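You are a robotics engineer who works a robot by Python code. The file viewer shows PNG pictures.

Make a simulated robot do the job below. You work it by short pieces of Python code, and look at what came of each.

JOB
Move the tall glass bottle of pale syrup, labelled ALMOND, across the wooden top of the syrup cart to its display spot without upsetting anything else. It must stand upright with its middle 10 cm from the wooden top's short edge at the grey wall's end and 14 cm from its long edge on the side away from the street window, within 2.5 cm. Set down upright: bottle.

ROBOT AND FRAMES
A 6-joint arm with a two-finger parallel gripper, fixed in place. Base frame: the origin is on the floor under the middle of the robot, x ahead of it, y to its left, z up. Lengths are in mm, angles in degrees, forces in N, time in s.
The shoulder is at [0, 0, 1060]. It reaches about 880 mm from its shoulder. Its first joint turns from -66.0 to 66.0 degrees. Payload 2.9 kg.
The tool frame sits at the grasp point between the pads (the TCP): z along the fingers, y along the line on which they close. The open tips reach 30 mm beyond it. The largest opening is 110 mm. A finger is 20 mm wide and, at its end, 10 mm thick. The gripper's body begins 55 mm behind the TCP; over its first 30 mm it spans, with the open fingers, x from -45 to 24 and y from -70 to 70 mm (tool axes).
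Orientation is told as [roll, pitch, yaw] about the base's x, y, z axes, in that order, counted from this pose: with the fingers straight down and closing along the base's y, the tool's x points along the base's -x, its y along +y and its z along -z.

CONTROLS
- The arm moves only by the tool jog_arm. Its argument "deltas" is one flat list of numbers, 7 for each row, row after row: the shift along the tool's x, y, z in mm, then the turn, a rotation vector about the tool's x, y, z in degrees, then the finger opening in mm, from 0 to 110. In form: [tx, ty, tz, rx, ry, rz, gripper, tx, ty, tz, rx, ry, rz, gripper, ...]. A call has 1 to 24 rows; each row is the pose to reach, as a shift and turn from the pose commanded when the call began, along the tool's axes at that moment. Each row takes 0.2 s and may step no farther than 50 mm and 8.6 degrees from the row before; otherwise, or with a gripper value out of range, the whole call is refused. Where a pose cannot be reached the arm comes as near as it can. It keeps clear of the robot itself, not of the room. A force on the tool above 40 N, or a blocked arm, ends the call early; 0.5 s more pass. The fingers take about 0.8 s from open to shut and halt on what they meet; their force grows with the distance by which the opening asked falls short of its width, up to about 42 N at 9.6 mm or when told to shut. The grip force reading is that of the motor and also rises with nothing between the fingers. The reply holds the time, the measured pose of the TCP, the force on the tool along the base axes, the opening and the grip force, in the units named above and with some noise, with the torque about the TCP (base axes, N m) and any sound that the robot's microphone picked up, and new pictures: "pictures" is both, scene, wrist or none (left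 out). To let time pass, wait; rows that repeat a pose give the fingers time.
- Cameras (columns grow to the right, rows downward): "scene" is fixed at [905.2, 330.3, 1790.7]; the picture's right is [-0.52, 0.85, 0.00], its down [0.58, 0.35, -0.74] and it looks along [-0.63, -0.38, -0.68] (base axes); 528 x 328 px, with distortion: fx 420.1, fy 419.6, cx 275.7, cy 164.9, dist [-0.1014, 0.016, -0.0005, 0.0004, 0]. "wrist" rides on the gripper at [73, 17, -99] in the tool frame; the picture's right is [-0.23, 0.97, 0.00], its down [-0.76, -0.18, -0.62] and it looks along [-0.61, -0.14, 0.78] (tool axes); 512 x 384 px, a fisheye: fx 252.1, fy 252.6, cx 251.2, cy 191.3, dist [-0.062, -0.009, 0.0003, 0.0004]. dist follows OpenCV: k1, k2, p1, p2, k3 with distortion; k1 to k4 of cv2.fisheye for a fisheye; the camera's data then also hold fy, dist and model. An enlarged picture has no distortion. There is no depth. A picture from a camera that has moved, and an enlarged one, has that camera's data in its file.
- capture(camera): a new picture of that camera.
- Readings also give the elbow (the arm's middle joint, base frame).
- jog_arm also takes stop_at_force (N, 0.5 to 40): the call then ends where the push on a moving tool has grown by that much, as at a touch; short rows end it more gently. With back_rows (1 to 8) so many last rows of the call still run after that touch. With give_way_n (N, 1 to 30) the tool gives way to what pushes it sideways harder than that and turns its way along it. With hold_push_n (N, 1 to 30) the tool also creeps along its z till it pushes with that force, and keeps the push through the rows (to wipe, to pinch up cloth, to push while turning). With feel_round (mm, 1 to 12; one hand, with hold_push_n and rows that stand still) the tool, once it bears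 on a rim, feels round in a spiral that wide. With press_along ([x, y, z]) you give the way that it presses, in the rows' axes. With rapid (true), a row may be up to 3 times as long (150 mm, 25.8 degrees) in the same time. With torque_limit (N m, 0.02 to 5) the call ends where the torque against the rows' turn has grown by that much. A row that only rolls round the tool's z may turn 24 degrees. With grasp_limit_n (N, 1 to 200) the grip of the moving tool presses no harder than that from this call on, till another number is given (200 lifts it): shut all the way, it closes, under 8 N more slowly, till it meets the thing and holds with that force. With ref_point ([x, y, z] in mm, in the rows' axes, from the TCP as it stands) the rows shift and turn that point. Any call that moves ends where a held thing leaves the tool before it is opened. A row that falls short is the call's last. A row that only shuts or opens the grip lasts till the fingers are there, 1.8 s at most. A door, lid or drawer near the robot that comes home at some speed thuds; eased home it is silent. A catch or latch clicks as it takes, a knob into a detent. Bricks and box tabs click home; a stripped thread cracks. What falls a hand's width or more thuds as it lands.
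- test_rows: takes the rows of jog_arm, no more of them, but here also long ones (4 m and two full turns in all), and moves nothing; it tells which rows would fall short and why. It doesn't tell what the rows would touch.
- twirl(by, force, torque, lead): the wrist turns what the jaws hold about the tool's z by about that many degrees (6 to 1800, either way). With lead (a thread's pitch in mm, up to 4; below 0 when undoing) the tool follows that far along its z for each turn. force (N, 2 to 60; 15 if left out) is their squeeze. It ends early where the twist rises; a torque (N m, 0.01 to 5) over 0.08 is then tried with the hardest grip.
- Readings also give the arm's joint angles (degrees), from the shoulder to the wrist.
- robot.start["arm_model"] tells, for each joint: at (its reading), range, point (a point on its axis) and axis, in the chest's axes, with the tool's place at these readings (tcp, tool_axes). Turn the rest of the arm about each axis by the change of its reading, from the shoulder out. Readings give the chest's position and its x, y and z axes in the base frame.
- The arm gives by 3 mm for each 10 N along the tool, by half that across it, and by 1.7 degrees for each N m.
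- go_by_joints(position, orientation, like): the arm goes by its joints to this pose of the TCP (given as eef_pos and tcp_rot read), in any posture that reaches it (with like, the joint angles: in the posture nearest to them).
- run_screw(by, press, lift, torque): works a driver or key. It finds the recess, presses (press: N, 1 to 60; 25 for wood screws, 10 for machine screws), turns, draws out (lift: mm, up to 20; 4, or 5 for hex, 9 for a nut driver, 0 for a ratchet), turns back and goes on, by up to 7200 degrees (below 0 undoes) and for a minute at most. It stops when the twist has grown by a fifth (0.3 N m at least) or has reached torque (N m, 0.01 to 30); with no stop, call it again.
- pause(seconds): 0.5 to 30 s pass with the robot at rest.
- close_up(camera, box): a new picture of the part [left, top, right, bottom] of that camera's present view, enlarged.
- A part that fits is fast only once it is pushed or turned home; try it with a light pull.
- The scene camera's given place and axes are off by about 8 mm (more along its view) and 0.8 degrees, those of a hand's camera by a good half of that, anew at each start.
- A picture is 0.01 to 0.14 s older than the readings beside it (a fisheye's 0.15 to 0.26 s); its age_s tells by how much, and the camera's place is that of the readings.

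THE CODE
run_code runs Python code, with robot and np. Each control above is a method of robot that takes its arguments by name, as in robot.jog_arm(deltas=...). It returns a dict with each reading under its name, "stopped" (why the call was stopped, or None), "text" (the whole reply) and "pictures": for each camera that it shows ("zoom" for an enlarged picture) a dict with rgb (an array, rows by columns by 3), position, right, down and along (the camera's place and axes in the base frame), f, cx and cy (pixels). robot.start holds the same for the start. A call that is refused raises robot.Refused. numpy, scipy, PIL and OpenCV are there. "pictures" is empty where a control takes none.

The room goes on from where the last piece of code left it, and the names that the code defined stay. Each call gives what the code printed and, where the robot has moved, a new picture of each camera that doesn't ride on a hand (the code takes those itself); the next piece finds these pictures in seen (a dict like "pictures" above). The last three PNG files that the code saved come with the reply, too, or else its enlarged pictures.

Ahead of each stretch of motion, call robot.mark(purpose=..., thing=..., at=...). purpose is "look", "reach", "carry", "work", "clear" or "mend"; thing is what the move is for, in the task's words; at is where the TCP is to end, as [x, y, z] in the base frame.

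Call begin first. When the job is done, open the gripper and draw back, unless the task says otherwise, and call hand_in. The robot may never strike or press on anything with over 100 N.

Request:
begin()

```text
The code runs in /workdir/runs/start0.
t: 0.0
eef_pos: [261.8, -329.6, 1196.0]
tcp_rot: [0.0, 0.1, 0.0]
force: [-0.3, -0.1, 0.3]
moment: [-0.02, -0.01, 0.02]
finger_gap: 109.9
grip_force: 0.1
joint angles: [51.5, 12.5, 0.0, 85.5, 0.4, 82.0, -51.9]
elbow: [68.5, -88.6, 1411.3]
chest position: [0.6, 0.7, 1060.1]
chest axes: [[1.0, 0.0, 0.0], [0.0, 1.0, 0.0], [0.0, 0.0, 1.0]]
at 0 s; pictures: scene
```

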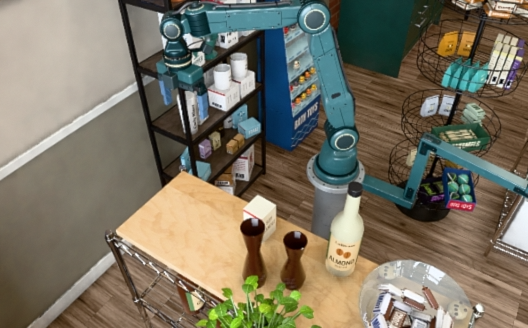

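```python
from PIL import Image
import json
print(robot.start.keys())
print(robot.start['text'])
print(robot.start['arm_model'])
for k,v in robot.start['pictures'].items():
    print(k,{a:b for a,b in v.items() if a!='rgb'})
s=robot.capture(camera='scene'); w=robot.capture(camera='wrist')
S0=s['pictures']['scene']; W0=w['pictures']['wrist']
print({a:b for a,b in W0.items() if a!='rgb'})
Image.fromarray(S0['rgb']).resize((1584,984),Image.LANCZOS).save('s0.png')
Image.fromarray(W0['rgb']).resize((1536,1152),Image.LANCZOS).save('w0.png')
```

```text
dict_keys(['stopped', 'text', 't', 'eef_pos', 'tcp_rot', 'force', 'moment', 'finger_gap', 'grip_force', 'joint angles', 'elbow', 'chest position', 'chest axes', 'pictures', 'arm_model'])
t: 0.0
eef_pos: [261.8, -329.6, 1196.0]
tcp_rot: [0.0, 0.1, 0.0]
force: [-0.3, -0.1, 0.3]
moment: [-0.02, -0.01, 0.02]
finger_gap: 109.9
grip_force: 0.1
joint angles: [51.5, 12.5, 0.0, 85.5, 0.4, 82.0, -51.9]
elbow: [68.5, -88.6, 1411.3]
chest position: [0.6, 0.7, 1060.1]
chest axes: [[1.0, 0.0, 0.0], [0.0, 1.0, 0.0], [0.0, 0.0, 1.0]]
{'at': [51.5, 12.53, 0.0, 85.51, 0.38, 82.0, -51.88], 'range': [[-64.0, 64.0], [-84.0, 118.0], [0.0, 0.0], [2.0, 147.0], [-84.0, 84.0], [-115.0, 115.0], [-172.0, 172.0]], 'point': [[0.0, 0.0, -119.0], [0.0, 0.0, 0.0], [14.9, -18.7, 107.5], [67.3, -84.6, 352.1], [225.2, -283.2, 345.7], [262.3, -330.4, 337.2], [262.2, -330.4, 271.2]], 'axis': [[0.0, 0.0, -1.0], [0.7826, 0.6225, 0.0], [0.0, 0.0, 0.0], [0.7826, 0.6225, 0.0], [-0.087, 0.1094, -0.9902], [0.7867, 0.6173, -0.0009], [-0.0011, -0.0001, -1.0]], 'slides': [False, False, False, False, False, False, False], 'tcp': [262.1, -330.4, 136.2], 'tool_axes': [[-1.0, -0.0001, 0.0011], [-0.0001, 1.0, -0.0001], [-0.0011, -0.0001, -1.0]]}
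scene {'position': array([ 905.2,  330.3, 1790.7]), 'right': array([-0.5207,  0.8537,  0.    ]), 'down': array([ 0.5766,  0.3517, -0.7375]), 'along': array([-0.6296, -0.384 , -0.6754]), 'f': 420.1, 'cx': 275.7, 'cy': 164.9, 'fy': 419.6, 'dist': array([-0.1014,  0.016 , -0.0005,  0.0004,  0.    ]), 'model': 'radial', 'age_s': 0.042}
wrist {'position': array([ 188.2, -311.9, 1294.5]), 'right': array([ 2.263e-01,  9.741e-01, -1.000e-04]), 'down': array([ 0.7631, -0.1774,  0.6214]), 'along': array([ 0.6053, -0.1407, -0.7835]), 'f': 252.1, 'cx': 251.2, 'cy': 191.3, 'fy': 252.6, 'dist': array([-0.062 , -0.009 ,  0.0003,  0.0004]), 'model': 'fisheye', 'age_s': 0.22}
{'position': array([ 188.2, -311.9, 1294.5]), 'right': array([ 2.263e-01,  9.741e-01, -1.000e-04]), 'down': array([ 0.7631, -0.1774,  0.6214]), 'along': array([ 0.6053, -0.1407, -0.7835]), 'f': 252.1, 'cx': 251.2, 'cy': 191.3, 'fy': 252.6, 'dist': array([-0.062 , -0.009 ,  0.0003,  0.0004]), 'model': 'fisheye', 'age_s': 0.22}
at 0 s; pictures: s0.png, w0.png
```

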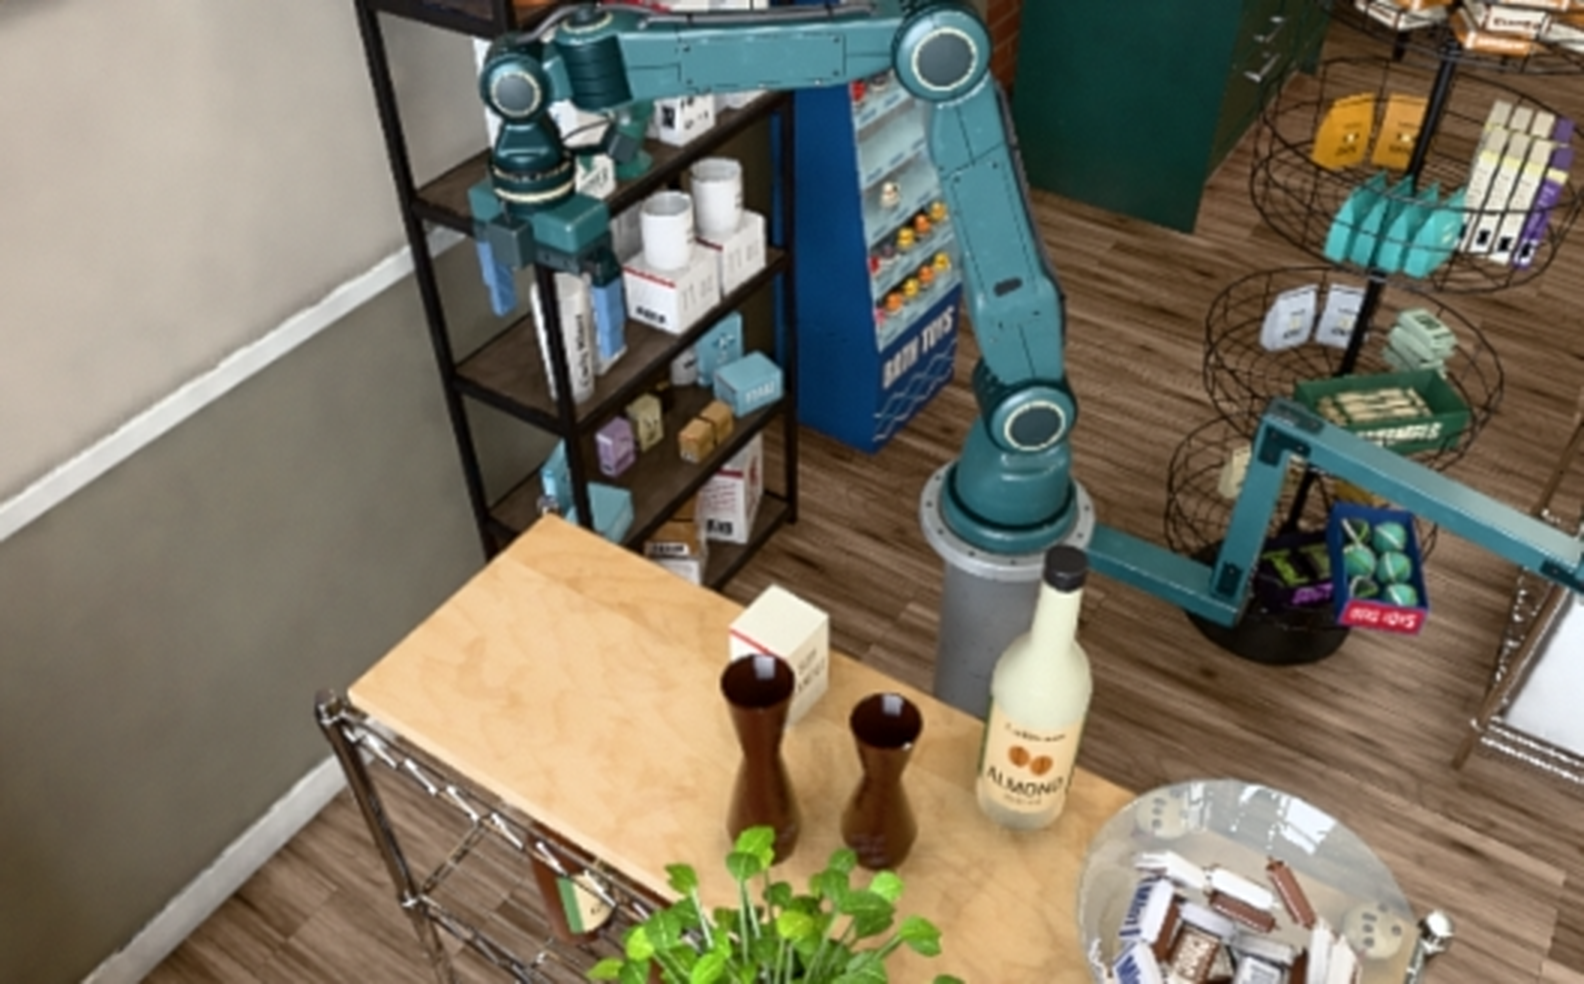

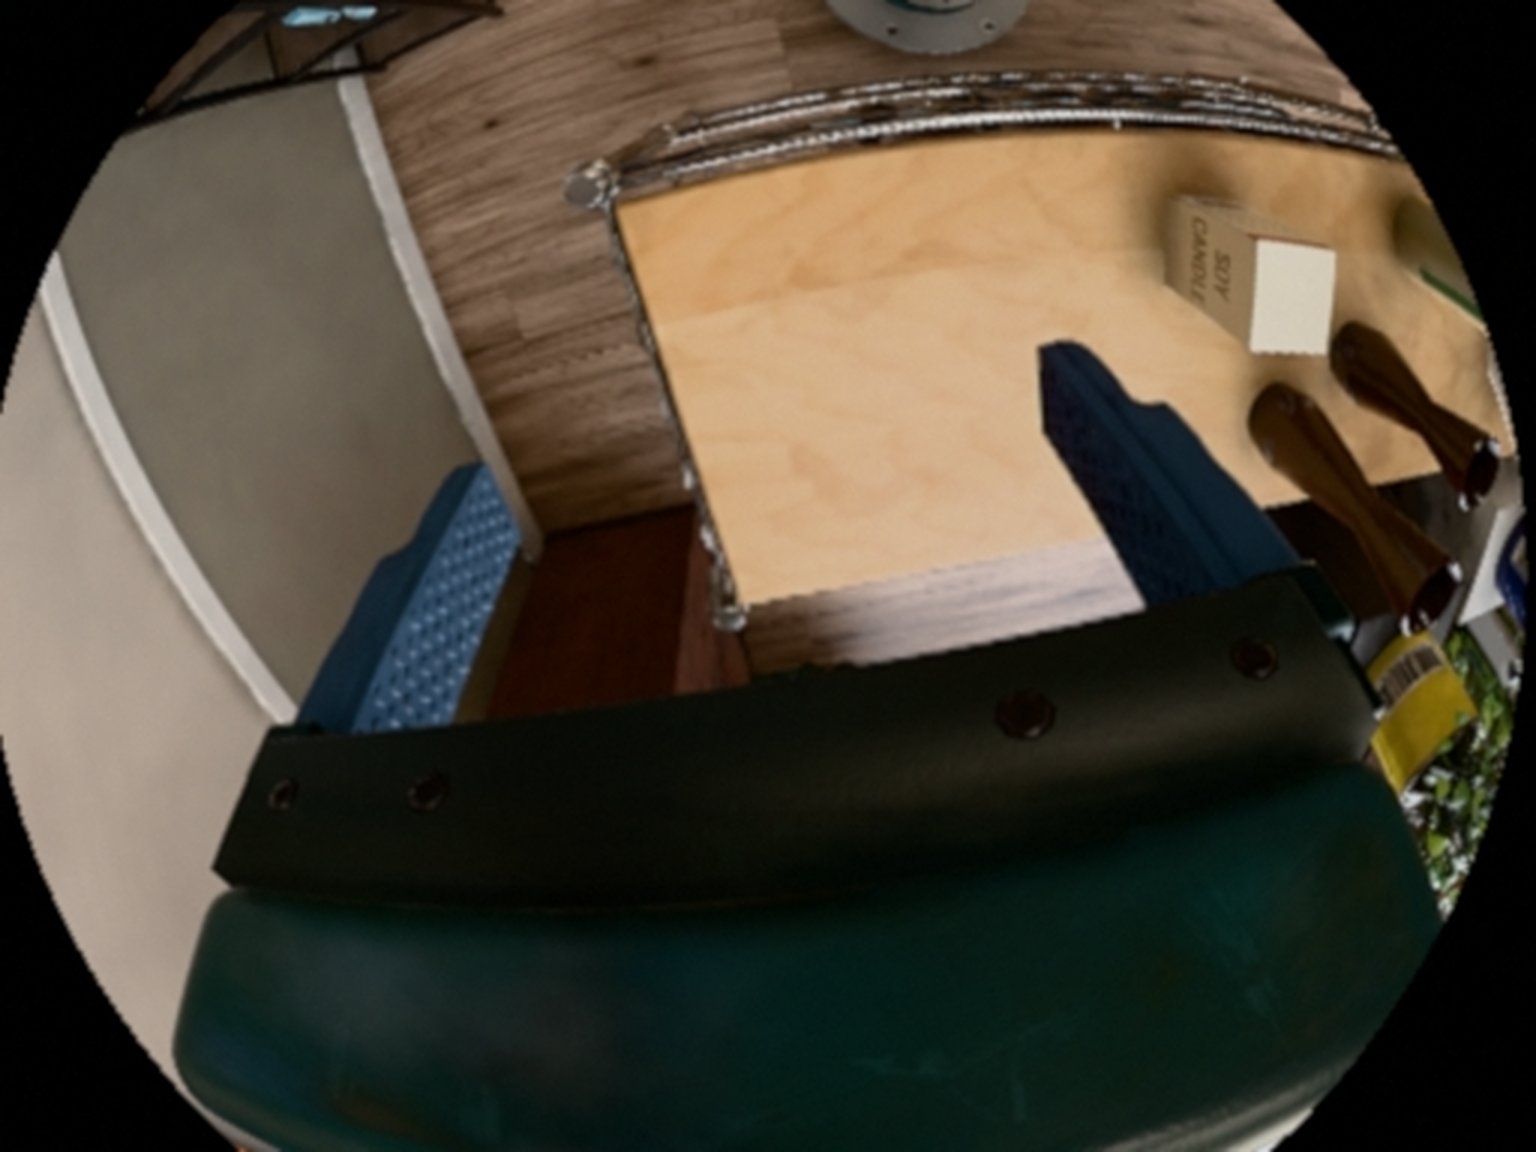

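```python
import cv2
def ray(P,u,v):
    K=np.array([[P['f'],0,P['cx']],[0,P.get('fy',P['f']),P['cy']],[0,0,1.]])
    pt=np.array([[[u,v]]],float)
    m=P.get('model')
    if m=='fisheye':
        x,y=cv2.fisheye.undistortPoints(pt,K,np.array(P['dist'],float))[0,0]
    elif m=='radial':
        x,y=cv2.undistortPoints(pt,K,np.array(P['dist'],float))[0,0]
    else:
        x=(u-P['cx'])/P['f']; y=(v-P['cy'])/P.get('fy',P['f'])
    d=x*np.array(P['right'])+y*np.array(P['down'])+np.array(P['along'])
    return np.array(P['position'],float), d/np.linalg.norm(d)
def proj(P,X):
    X=np.atleast_2d(np.array(X,float))-P['position']
    c=np.stack([X@P['right'],X@P['down'],X@P['along']],1)
    K=np.array([[P['f'],0,P['cx']],[0,P.get('fy',P['f']),P['cy']],[0,0,1.]])
    m=P.get('model')
    if m=='fisheye':
        return cv2.fisheye.projectPoints(c[None],np.zeros(3),np.zeros(3),K,np.array(P['dist'],float))[0][0]
    d=np.array(P['dist'],float) if m=='radial' else np.zeros(5)
    return cv2.projectPoints(c,np.zeros(3),np.zeros(3),K,d)[0][:,0]
def tri(*rs):
    A=np.zeros((3,3));b=np.zeros(3)
    for o,d in rs:
        M=np.eye(3)-np.outer(d,d);A+=M;b+=M@o
    X=np.linalg.solve(A,b)
    return X,[float(np.linalg.norm(np.cross(X-o,d))) for o,d in rs]
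def onz(r,z):
    o,d=r; return o+d*(z-o[2])/d[2]
def zoom(cam,box,name):
    r=robot.close_up(camera=cam,box=box); Z=r['pictures']['zoom']
    Image.fromarray(Z['rgb']).save(name); print(name,Z['rgb'].shape,{a:b for a,b in Z.items() if a!='rgb'})
    return Z
np.set_printoptions(precision=1,suppress=True)
f=lambda P,u,v: ray(P,(u+.5)/3-.5,(v+.5)/3-.5)
print(tri(f(S0,548,513),f(W0,616,204)))
print(tri(f(S0,347,690),f(W0,742,606)))
Za=zoom('scene',[95,160,215,250],'za.png')
Zb=zoom('scene',[290,170,410,290],'zb.png')
Zc=zoom('wrist',[160,40,330,220],'zc.png')
```

```text
(array([ 242. , -405.6,  895.3]), [8.503990863884066, 8.503990863884006])
(array([ 524.6, -404.6,  899. ]), [7.878192119247409, 7.878192119247325])
za.png (328, 528, 3) {'position': array([ 905.2,  330.3, 1790.7]), 'right': array([-0.5,  0.9,  0. ]), 'down': array([ 0.6,  0.4, -0.7]), 'along': array([-0.6, -0.4, -0.7]), 'f': 1495.0, 'cx': 701.4, 'cy': 17.5, 'age_s': 0.042}
zb.png (328, 528, 3) {'position': array([ 905.2,  330.3, 1790.7]), 'right': array([-0.5,  0.9,  0. ]), 'down': array([ 0.6,  0.4, -0.7]), 'along': array([-0.6, -0.4, -0.7]), 'f': 1124.5, 'cx': 61.4, 'cy': -13.8, 'age_s': 0.042}
zc.png (512, 512, 3) {'position': array([ 188.2, -311.9, 1294.5]), 'right': array([ 0.2,  1. , -0. ]), 'down': array([ 0.8, -0.2,  0.6]), 'along': array([ 0.6, -0.1, -0.8]), 'f': 582.3, 'cx': 276.2, 'cy': 441.5, 'age_s': 0.22}
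at 0 s; pictures: za.png, zb.png, zc.png
```

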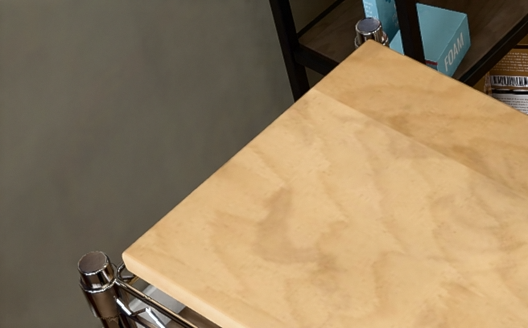

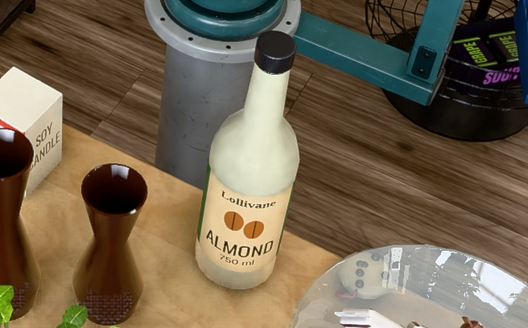

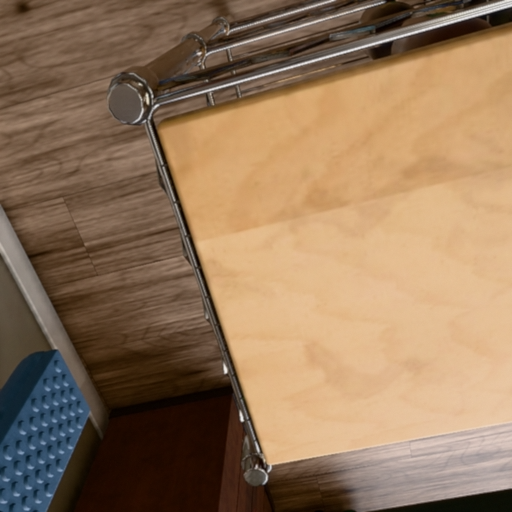

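```python
Zd=zoom('wrist',[370,40,512,230],'zd.png')
Ze=zoom('scene',[220,185,330,300],'ze.png')
Zf=zoom('wrist',[420,150,512,330],'zf.png')
```

```text
zd.png (512, 512, 3) {'position': array([ 188.2, -311.9, 1294.5]), 'right': array([ 0.2,  1. , -0. ]), 'down': array([ 0.8, -0.2,  0.6]), 'along': array([ 0.6, -0.1, -0.8]), 'f': 119.4, 'cx': 255.8, 'cy': 255.8, 'age_s': 0.22}
ze.png (328, 528, 3) {'position': array([ 905.2,  330.3, 1790.7]), 'right': array([-0.5,  0.9,  0. ]), 'down': array([ 0.6,  0.4, -0.7]), 'along': array([-0.6, -0.4, -0.7]), 'f': 1179.9, 'cx': 266.1, 'cy': -56.7, 'age_s': 0.042}
zf.png (512, 512, 3) {'position': array([ 188.2, -311.9, 1294.5]), 'right': array([ 0.2,  1. , -0. ]), 'down': array([ 0.8, -0.2,  0.6]), 'along': array([ 0.6, -0.1, -0.8]), 'f': 119.4, 'cx': 255.8, 'cy': 255.8, 'age_s': 0.22}
at 0 s; pictures: zd.png, ze.png, zf.png
```

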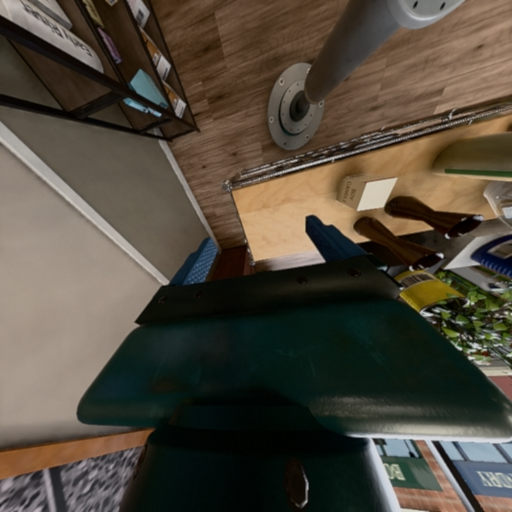

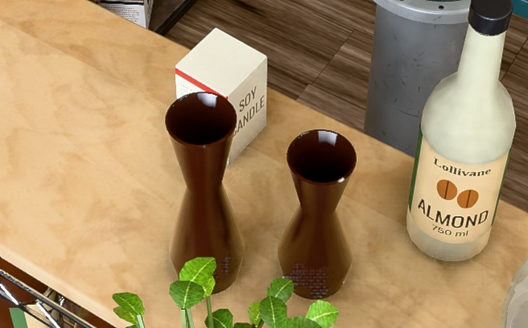

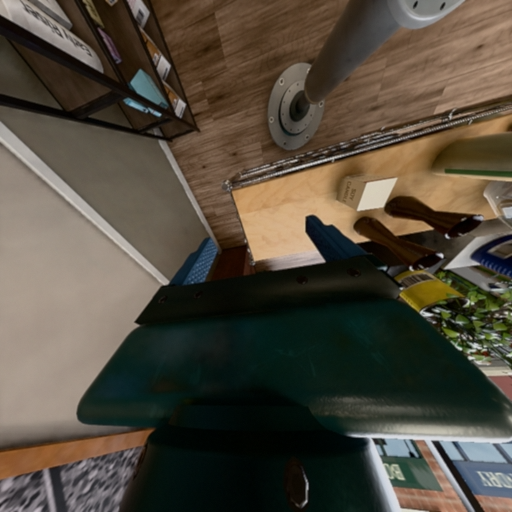

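```python
Zg=zoom('scene',[130,10,240,130],'zg.png')
Zh=zoom('scene',[320,175,390,230],'zh.png')
Zi=zoom('scene',[340,220,528,328],'zi.png')
```

```text
zg.png (328, 528, 3) {'position': array([ 905.2,  330.3, 1790.7]), 'right': array([-0.5,  0.9,  0. ]), 'down': array([ 0.6,  0.4, -0.7]), 'along': array([-0.6, -0.4, -0.7]), 'f': 1110.7, 'cx': 509.1, 'cy': 420.8, 'age_s': 0.042}
zh.png (328, 528, 3) {'position': array([ 905.2,  330.3, 1790.7]), 'right': array([-0.5,  0.9,  0. ]), 'down': array([ 0.6,  0.4, -0.7]), 'along': array([-0.6, -0.4, -0.7]), 'f': 2477.9, 'cx': -207.2, 'cy': -60.1, 'age_s': 0.042}
zi.png (328, 528, 3) {'position': array([ 905.2,  330.3, 1790.7]), 'right': array([-0.5,  0.9,  0. ]), 'down': array([ 0.6,  0.4, -0.7]), 'along': array([-0.6, -0.4, -0.7]), 'f': 1099.9, 'cx': -169.2, 'cy': -134.3, 'age_s': 0.042}
at 0 s; pictures: zg.png, zh.png, zi.png
```

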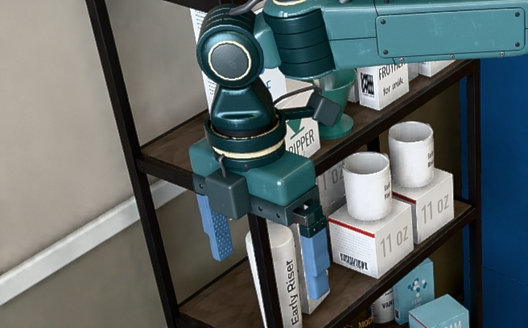

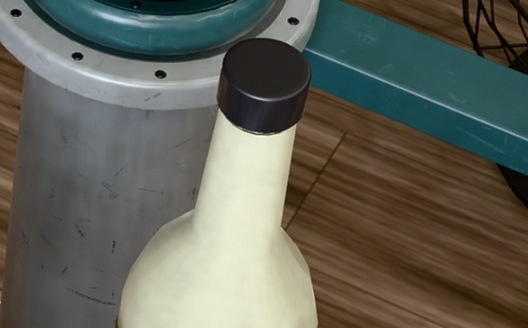

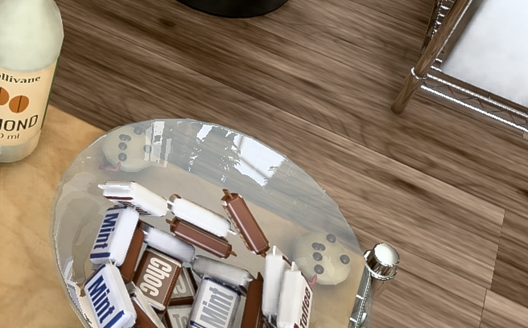

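```python
print('corners',tri(ray(Za,370,39),ray(Zc,157,124)),tri(ray(Za,122,255),ray(Zc,268,465)))
for z in (890,900,910):
    print(z)
    print(' scene',onz(ray(Za,370,39),z),onz(ray(Za,122,255),z),onz(ray(Za,527,116),z),onz(ray(Zb,340,256),z))
    print(' wrist',onz(ray(Zc,157,124),z),onz(ray(Zc,268,465),z),onz(ray(Zc,511,27),z),onz(ray(Zc,511,423),z),onz(ray(Zd,511,115),z))
    print(' bottle base front',onz(ray(Zb,231,290),z), 'vase1',onz(ray(Ze,208,297),z),'vase2',onz(ray(Ze,312,300),z))
# box top corners
print('box', tri(ray(Ze,215,28),f(W0,1254,237)), tri(ray(Ze,267,55),f(W0,1335,250)), tri(ray(Ze,175,66),f(W0,1250,351)))
print('vase tops', tri(ray(Ze,201,118),ray(Zd,428,261)), tri(ray(Ze,321,155),ray(Zd,465,226)))
# fingertips
for y in (-60,60): print(proj(Zg,[262,-330+y,1166]))
print(proj(S0,[[0,0,1060],[0,0,941]])*3, proj(Zd,[[0,0,0]]))
Image.fromarray(Zg['rgb']).resize((1584,984),Image.LANCZOS).save('zg3.png')
Image.fromarray(Zd['rgb']).resize((1536,1536),Image.LANCZOS).save('zd3.png')
Image.fromarray(Zb['rgb']).resize((1584,984),Image.LANCZOS).save('zb3.png')
```

```text
corners (array([ 242.9, -404. ,  896.1]), [6.732360153485435, 6.732360153485326]) (array([ 525.1, -403.1,  897.9]), [7.53290745768798, 7.532907457687877])
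890
 scene [ 241.  -415.7  890. ] [ 523.1 -418.6  890. ] [ 244.8 -242.5  890. ] [249.8 237.2 890. ]
 wrist [ 239.7 -399.6  890. ] [ 525.8 -398.1  890. ] [ 238.8 -187.1  890. ] [ 526.7 -182.1  890. ] [238.6 261.7 890. ]
 bottle base front [336.4 165.3 890. ] vase1 [472.1   8.2 890. ] vase2 [428.4  85.2 890. ]
900
 scene [ 248.4 -407.4  900. ] [ 527.4 -410.3  900. ] [ 252.1 -236.1  900. ] [257.  238.2 900. ]
 wrist [ 238.4 -397.4  900. ] [ 517.4 -395.9  900. ] [ 237.6 -190.1  900. ] [ 518.4 -185.3  900. ] [237.4 247.5 900. ]
 bottle base front [342.7 167.1 900. ] vase1 [476.9  11.8 900. ] vase2 [433.7  87.9 900. ]
910
 scene [ 255.7 -399.1  910. ] [ 531.6 -402.   910. ] [ 259.4 -229.8  910. ] [264.3 239.3 910. ]
 wrist [ 237.2 -395.3  910. ] [ 509.1 -393.8  910. ] [ 236.3 -193.2  910. ] [ 510.  -188.5  910. ] [236.1 233.3 910. ]
 bottle base front [349. 169. 910.] vase1 [481.7  15.3 910. ] vase2 [439.   90.6 910. ]
box (array([280.4, -97.6, 995.9]), [8.002083721056662, 8.002083721056634]) (array([285. , -38.5, 998.1]), [8.245455187221054, 8.245455187221166]) (array([ 340.6, -100.6,  997.9]), [7.997774080467229, 7.997774080467159])
vase tops (array([ 442.4,    2.4, 1099.5]), [10.327127937886697, 10.327127937886576]) (array([ 396.6,   80.3, 1059.1]), [10.32781452005873, 10.327814520058752])
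[[227.3 256.2]]
[[322.6 293.4]]
[[1027.   390.1]
 [1014.5  483.4]] [[292.2 115.9]]
at 0 s; pictures: zg3.png, zd3.png, zb3.png
```

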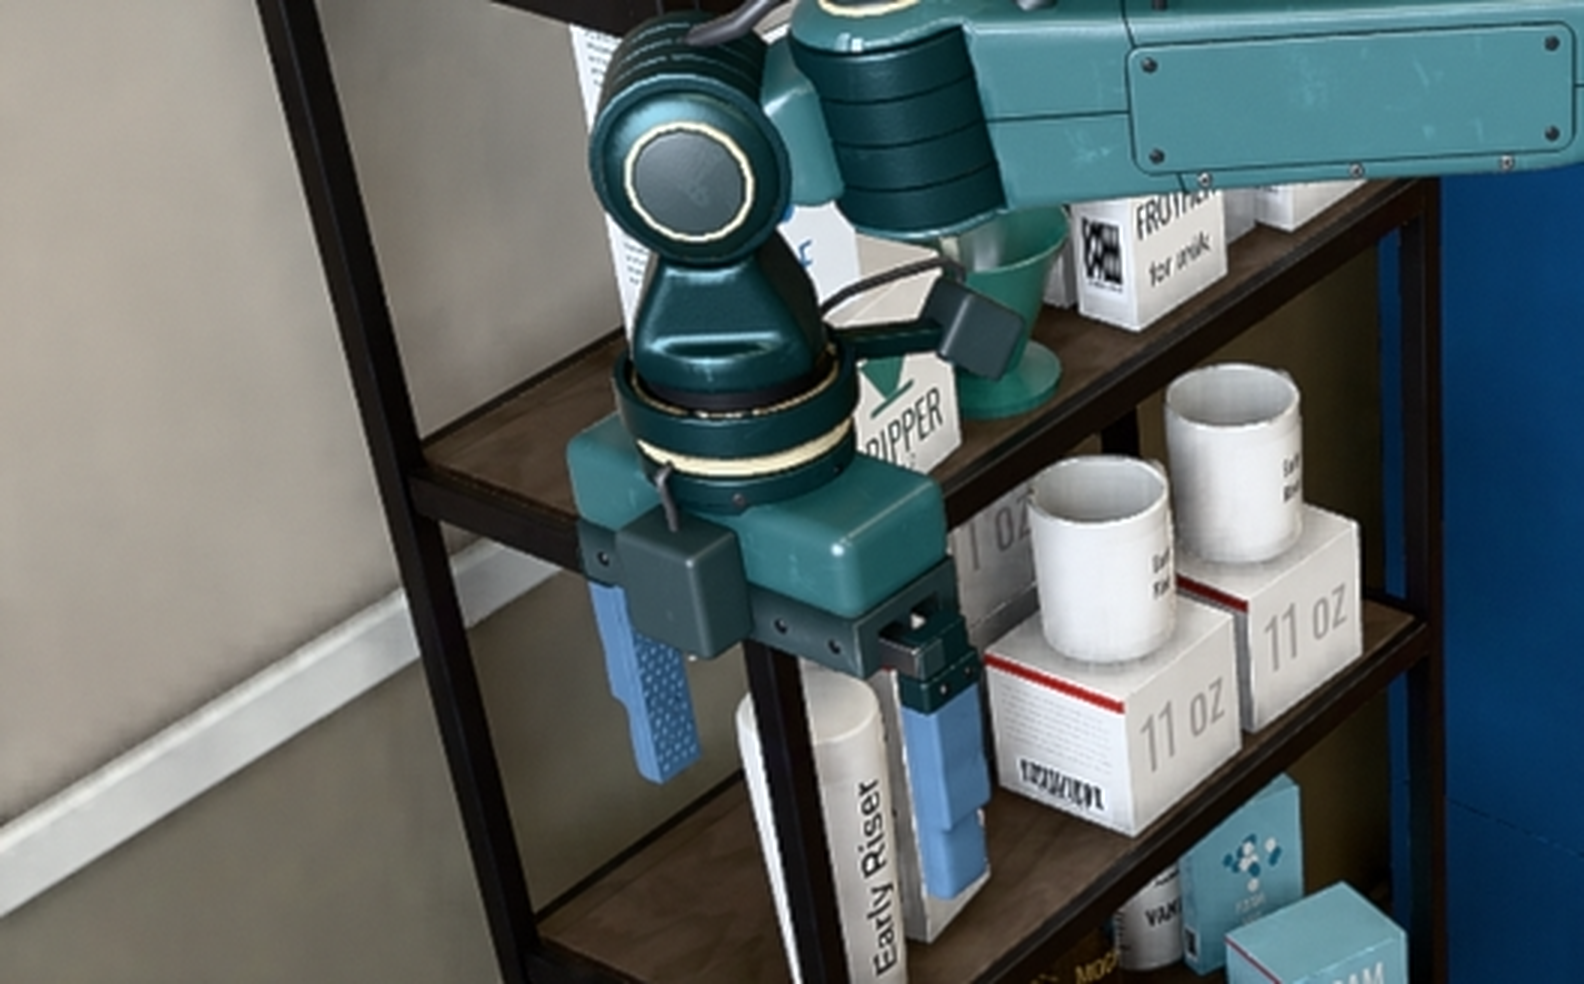

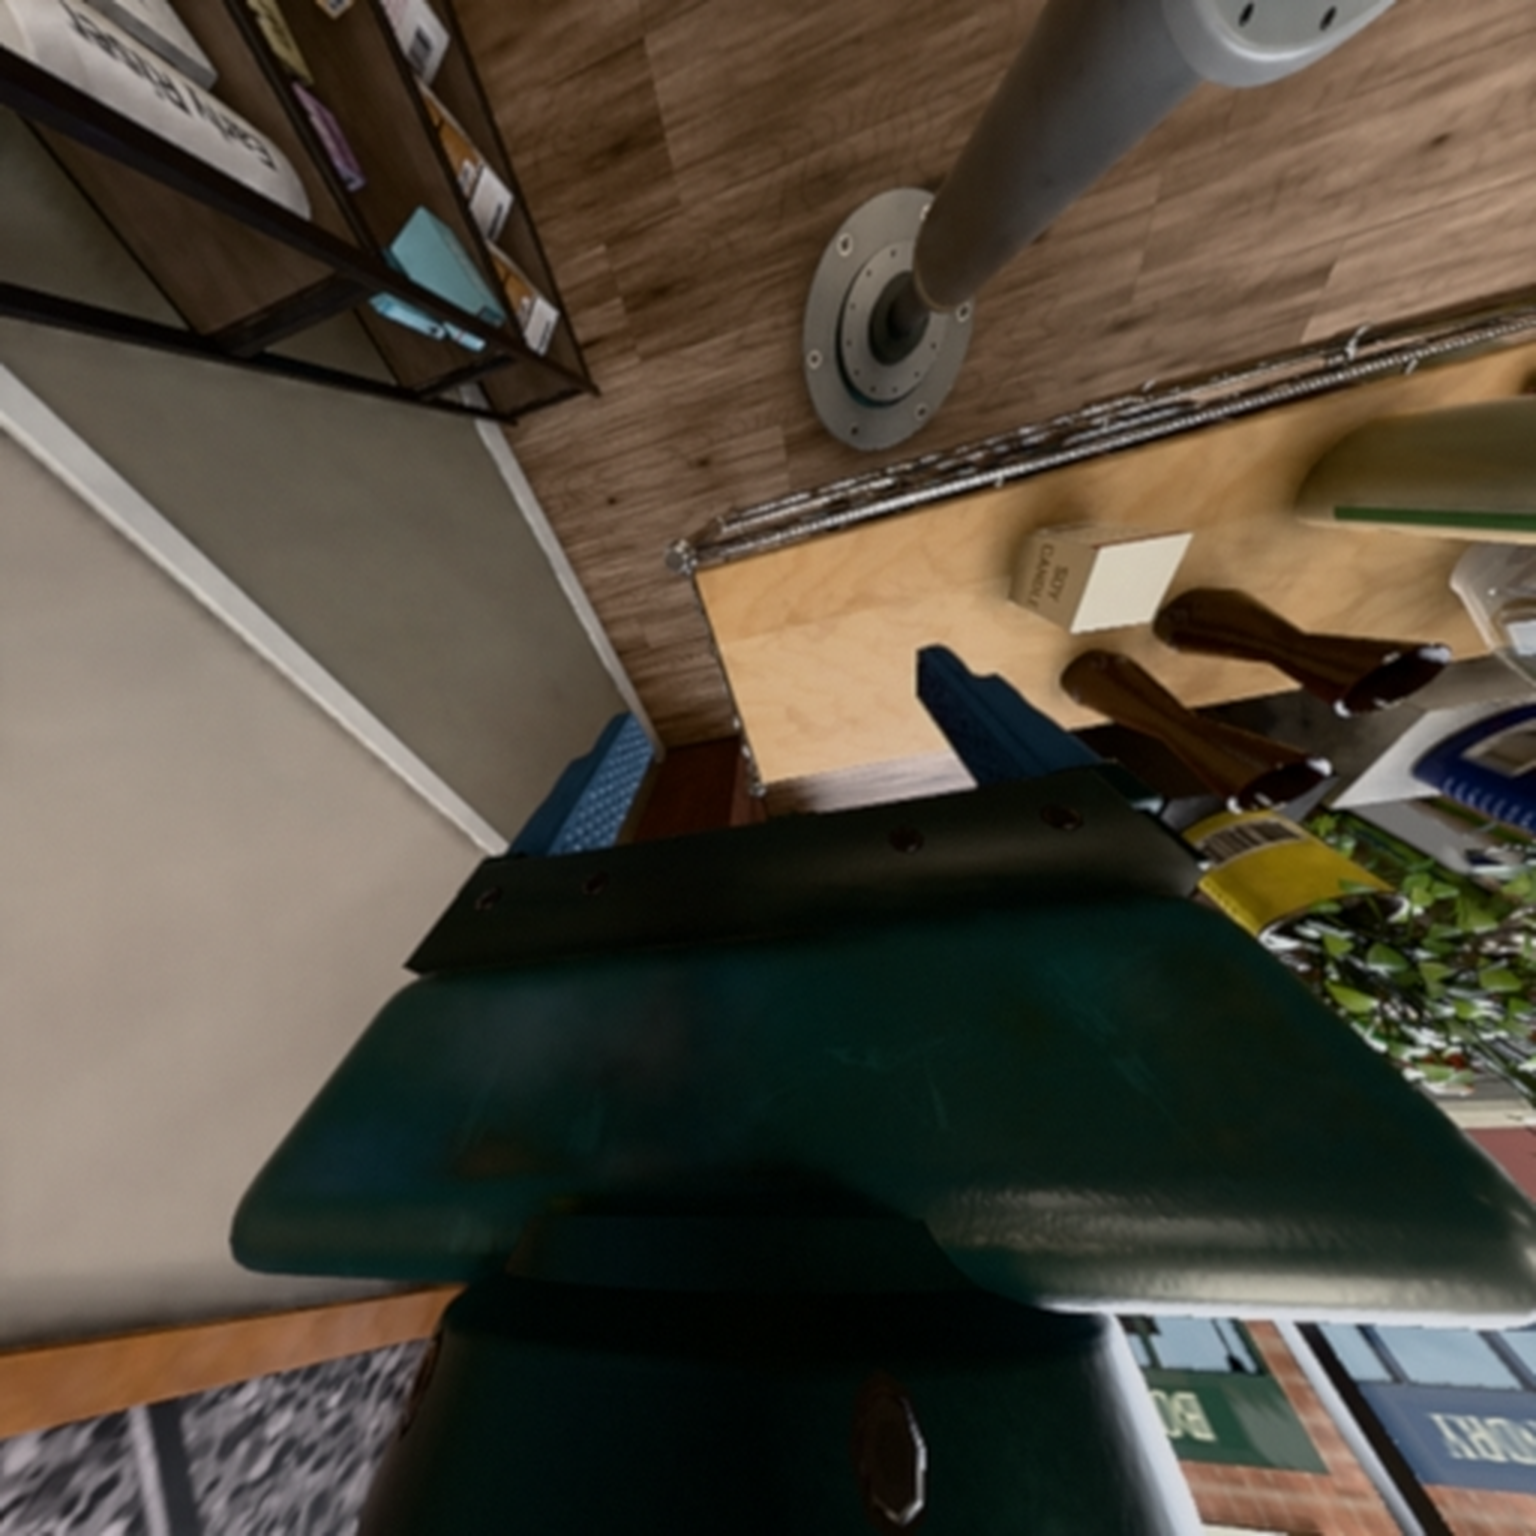

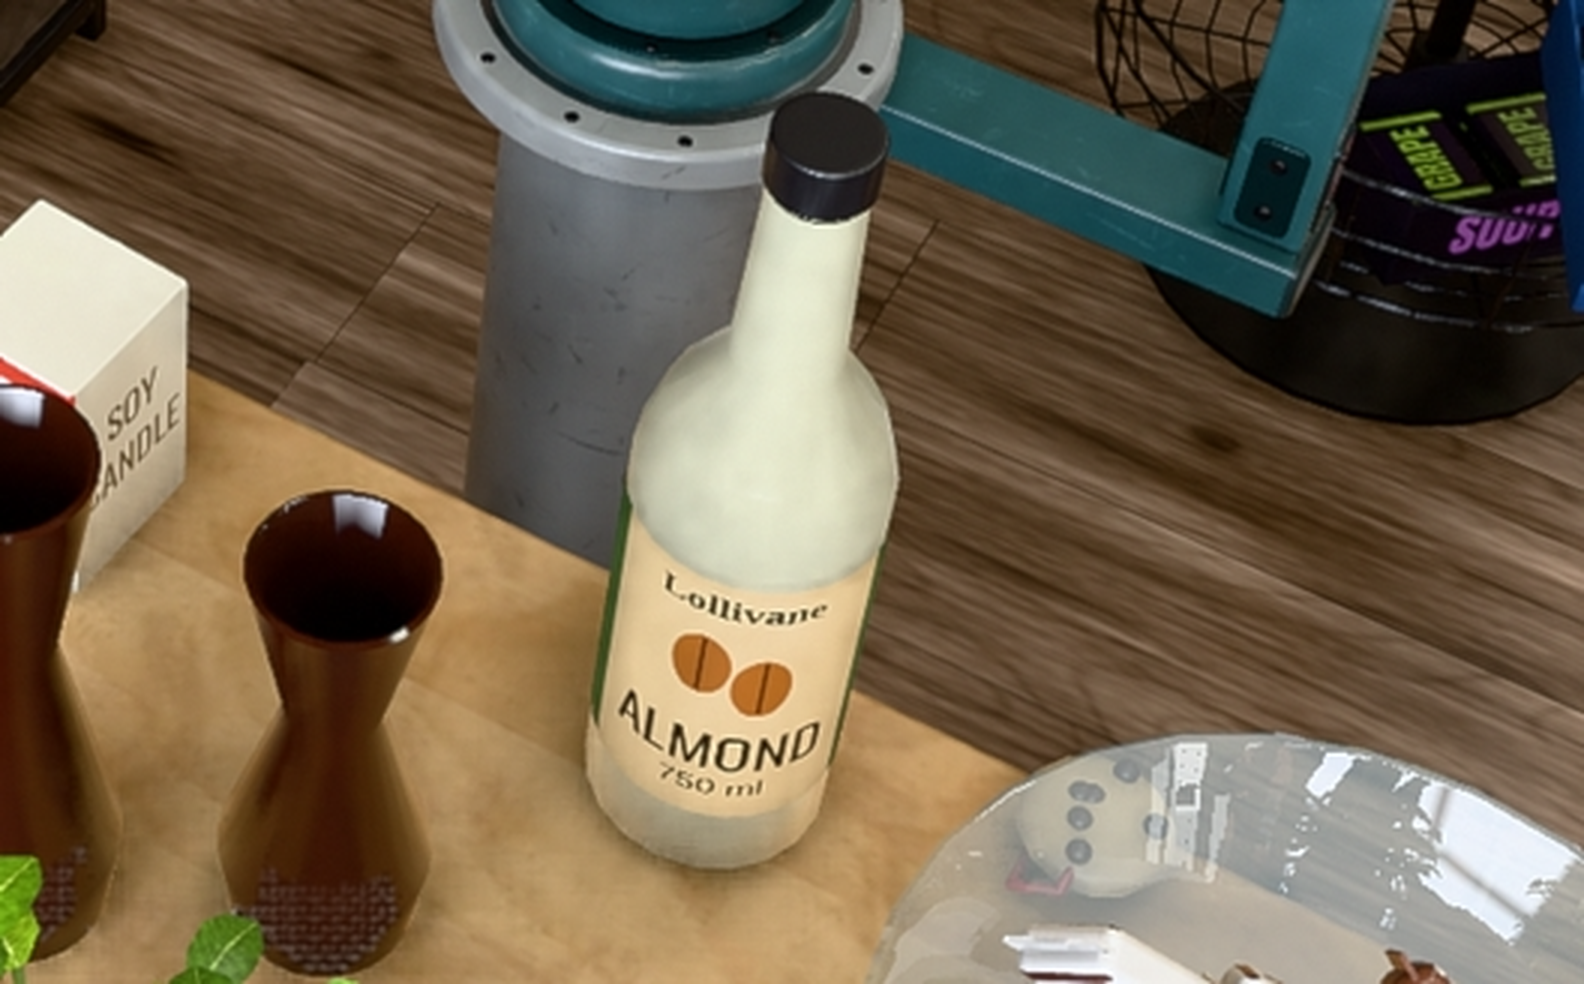

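```python
Zj=zoom('scene',[152,70,215,125],'zj.png')
Zk=zoom('wrist',[320,95,400,190],'zk.png')
Zl=zoom('wrist',[110,135,200,225],'zl.png')
for n,Z in (('zj',Zj),('zk',Zk),('zl',Zl)):
    im=cv2.resize(Z['rgb'],None,fx=2,fy=2,interpolation=cv2.INTER_CUBIC)
    for sx in (-10,10):
        for sy in (-65,-55,55,65):
            u,v=proj(Z,[262+sx,-330+sy,1166])[0]
            cv2.circle(im,(int(2*u+.5),int(2*v+.5)),3,(255,0,0),-1)
    Image.fromarray(im).save(n+'.png')
```

```text
zj.png (328, 528, 3) {'position': array([ 905.2,  330.3, 1790.7]), 'right': array([-0.5,  0.9,  0. ]), 'down': array([ 0.6,  0.4, -0.7]), 'along': array([-0.6, -0.4, -0.7]), 'f': 2450.2, 'cx': 807.4, 'cy': 561.7, 'age_s': 0.042}
zk.png (512, 512, 3) {'position': array([ 188.2, -311.9, 1294.5]), 'right': array([ 0.2,  1. , -0. ]), 'down': array([ 0.8, -0.2,  0.6]), 'along': array([ 0.6, -0.1, -0.8]), 'f': 1068.6, 'cx': -294.8, 'cy': 517.3, 'age_s': 0.22}
zl.png (512, 512, 3) {'position': array([ 188.2, -311.9, 1294.5]), 'right': array([ 0.2,  1. , -0. ]), 'down': array([ 0.8, -0.2,  0.6]), 'along': array([ 0.6, -0.1, -0.8]), 'f': 1127.0, 'cx': 744.6, 'cy': 316.9, 'age_s': 0.22}
at 0 s; pictures: zj.png, zk.png, zl.png
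```

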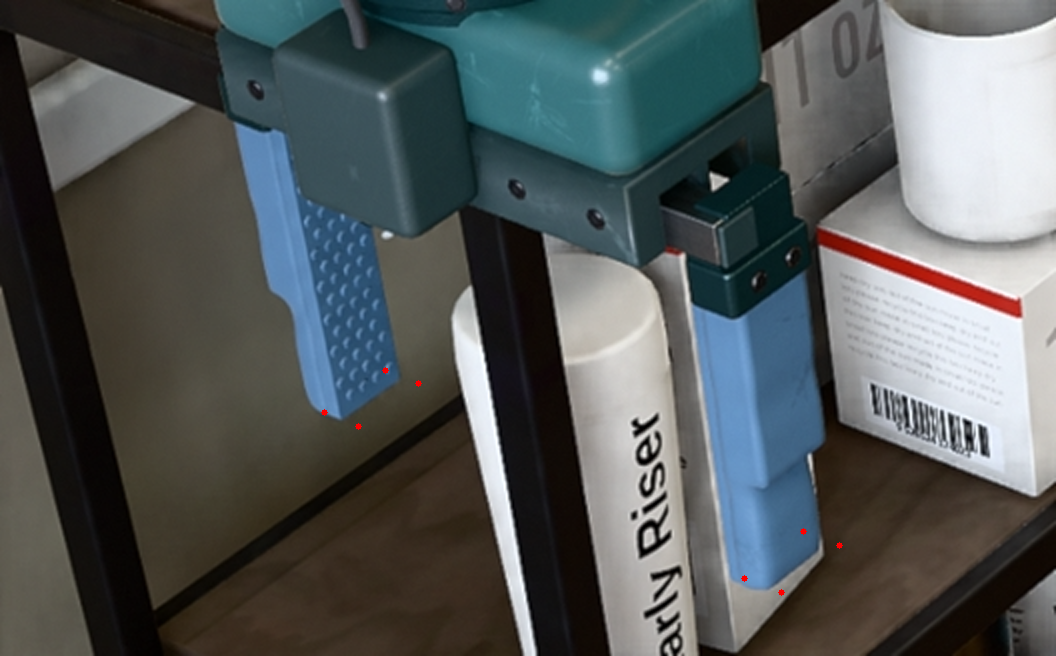

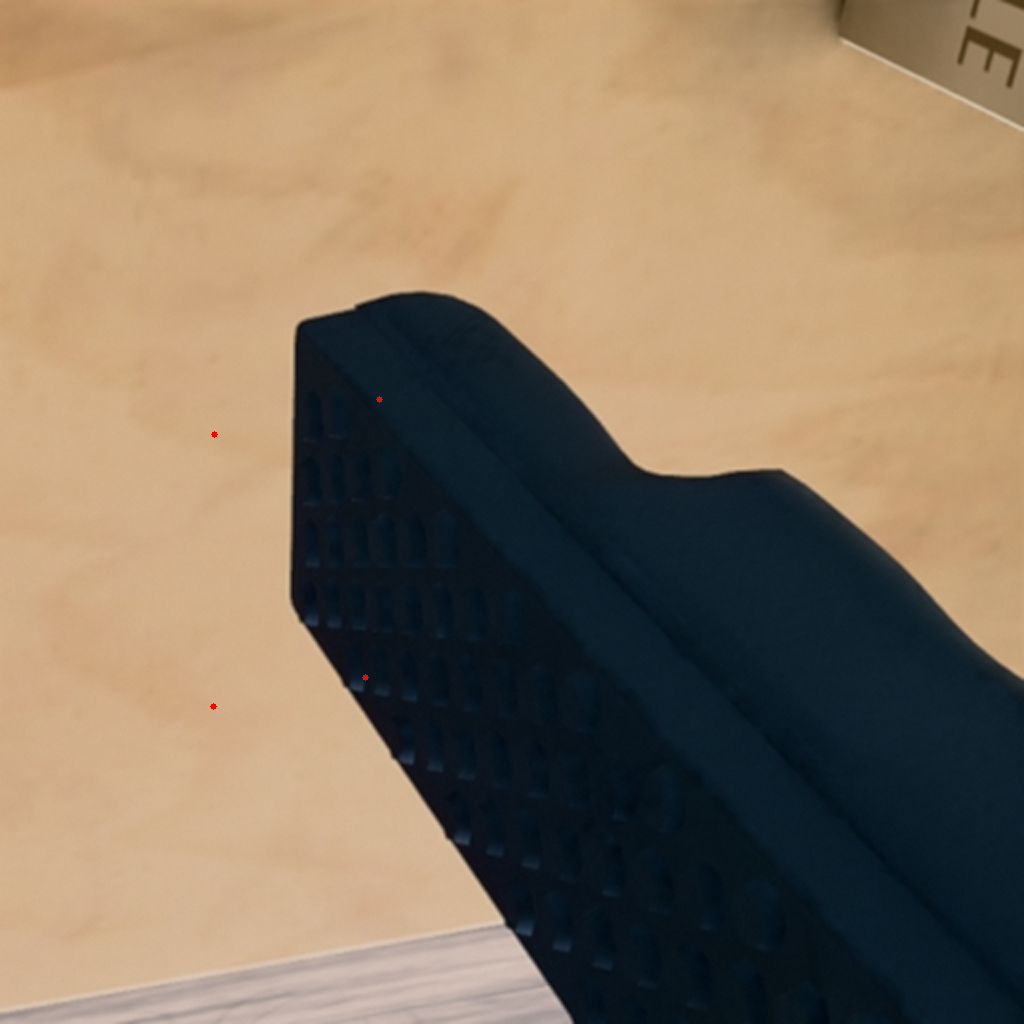

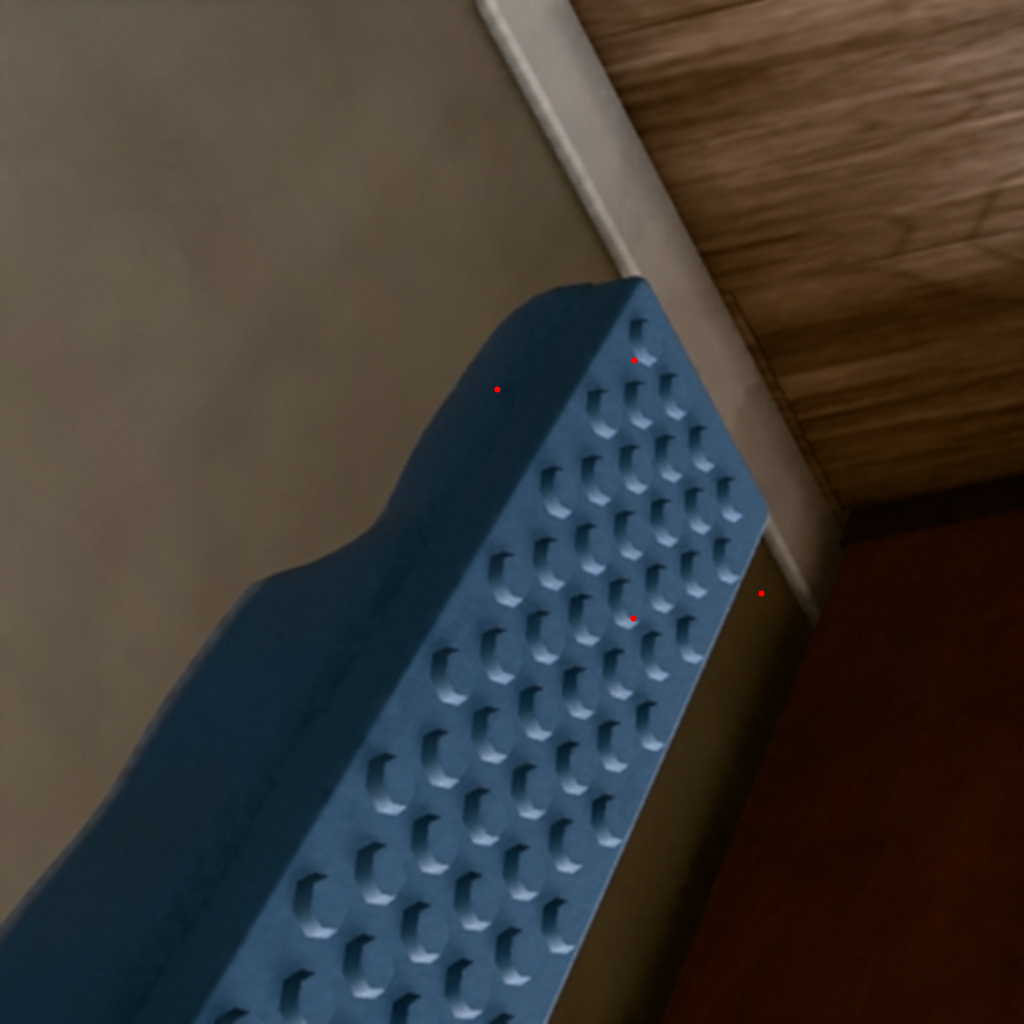

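```python
from scipy.spatial.transform import Rotation as Rot
from scipy.optimize import least_squares
def isS(P): return np.linalg.norm(P['position']-S0['position'])<5
def corr(P,x):
    c=x[:6] if isS(P) else x[6:12]
    R=np.stack([P['right'],P['down'],P['along']],1)
    R2=R@Rot.from_rotvec(np.radians(c[3:6])).as_matrix()
    Q=dict(P); Q['position']=P['position']+R@c[:3]; Q['right'],Q['down'],Q['along']=R2.T
    return Q
h=lambda u,v,k:((u+.5)/k-.5,(v+.5)/k-.5)
T0=np.array([262,-330,1166.])
known=[(Zj,h(341,419,2),T0+[10,-55,0]),(Zj,h(399,379,2),T0+[-10,-55,0]),
 (Zk,h(297,322,2),T0+[-10,55,0]),(Zk,h(291,603,2),T0+[10,55,0]),(Zl,h(641,274,2),T0+[-10,-55,0]),(Zl,h(770,516,2),T0+[10,-55,0])]
pairs={'c1':[(Za,(370,39)),(Zc,(157,124))],'c2':[(Za,(122,255)),(Zc,(268,465))],
 'b1':[(Ze,(215,28)),(W0,h(1254,237,3))],'b2':[(Ze,(267,55)),(W0,h(1335,250,3))],'b3':[(Ze,(175,66)),(W0,h(1250,351,3))],
 'v1':[(Ze,(201,118)),(Zd,h(1280,783,3))],'v2':[(Ze,(321,155)),(Zd,h(1393,679,3))]}
def angerr(P,uv,X):
    o,d=ray(P,*uv); e=(X-o)/np.linalg.norm(X-o); return np.cross(d,e)
def res(x,ret=False):
    r=list(x[:3]/[6,6,10])+list(x[3:6]/.6)+list(x[6:9]/[4,4,6])+list(x[9:12]/.4)
    for P,uv,X in known:
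        Q=corr(P,x); o,d=ray(Q,*uv); r+=list(np.cross(X-o,d)/0.8)
    pts={}
    for k,ob in pairs.items():
        rs=[ray(corr(P,x),*uv) for P,uv in ob]; X,_=tri(*rs); pts[k]=X
        for o,d in rs: r+=list(np.cross(X-o,d)/1.0)
    r.append((pts['c1'][2]-pts['c2'][2])/1.)
    r.append((pts['b1'][2]-pts['b2'][2])/1.5);r.append((pts['b1'][2]-pts['b3'][2])/1.5)
    z=(pts['c1'][2]+pts['c2'][2])/2
    e1=onz(ray(corr(Zb,x),340,256),z); e2=onz(ray(corr(Zd,x),511,115),z); e3=onz(ray(corr(Zc,x),511,27),z); e4=onz(ray(corr(Zc,x),511,423),z)
    a=pts['c2']-pts['c1']; a/=np.linalg.norm(a)
    r+= [(e1-e2)@a/1.5,(e1-pts['c1'])@a/3,(e3-pts['c1'])@a/1.5,(e4-pts['c2'])@a/1.5]
    # foot of the stand
    o,d=ray(corr(Zd,x),*h(887,330,3)); r+=list(np.cross(np.array([0,0,10.])-o,d)/8)
    if ret: return pts,z,e1,e2,e3,e4
    return np.array(r)
sol=least_squares(res,np.zeros(12)); xc=sol.x
print(np.round(xc,2).tolist(),sol.cost); out=res(xc,True); print(out); ZT=out[1]
# bottle fit
def fitb(x,z):
    B=corr(Zb,x); H=corr(Zh,x)
    def side(P,uv,c):
        o,d=ray(P,*uv); n=np.array([-d[1],d[0]]); n/=np.linalg.norm(n); return abs((c-o[:2])@n)
    def rb(p):
        c=p[:2];r=p[2]
        e=[side(B,h(*uv,3),c)-r for uv in [(626,480),(591,700),(897,500),(839,750)]]
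        e+=[np.linalg.norm(onz(ray(B,*h(*uv,3)),z+1)[:2]-c)-(r-2) for uv in [(700,869),(640,850),(770,857)]]
        return e
    s=least_squares(rb,[305,155,37]); c=s.x[:2]
    def hz(P,uv):
        o,d=ray(P,*uv); t=(c-o[:2])@d[:2]/(d[:2]@d[:2]); return o+t*d
    print('bottle',s.x,s.fun,'top',hz(H,(266,68)),'cap r',side(H,(219,80),c),side(H,(311,80),c),'neck',side(H,(217,120),c),side(H,(295,135),c),side(H,(195,205),c),side(H,(283,220),c))
    return s.x
bb=fitb(xc,ZT)
Sc=corr(S0,xc)
for p in ([305,240,1230],[305,240,1350],[305,200,1500],[220,190,1380]): print(proj(Sc,p)*3)
```

```text
[4.94, -0.64, 1.05, 0.01, -0.01, -0.35, -0.92, 4.49, 6.52, -0.21, -0.63, 0.17] 8.646375165743601
({'c1': array([ 245.6, -403.5,  898.4]), 'c2': array([ 525. , -404.6,  898.4]), 'b1': array([283.8, -98.3, 994.6]), 'b2': array([288.7, -39. , 996.5]), 'b3': array([ 343.5, -101.9,  996.8]), 'v1': array([ 444.7,   -0.4, 1096.1]), 'v2': array([ 400.4,   79.1, 1056.7])}, np.float64(898.3817031432806), array([249.8, 242.1, 898.4]), array([249.7, 234.9, 898.4]), array([ 246.4, -196.6,  898.4]), array([ 526.6, -194.1,  898.4]))
bottle [302.8 159.1  37.5] [-0.6  0.2  0.2  0.3 -0.2  0.9 -0.9] top [ 302.5  160.  1180.7] cap r 14.026293233258544 16.720508282660493 neck 12.34259013486817 15.189732879648675 14.896358992852806 17.125546787677216
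[[1191.5  554.4]]
[[1233.2  405.6]]
[[1219.9  146. ]]
[[1208.2  267.1]]
at 0 s; pictures: none, as the robot has not moved
```

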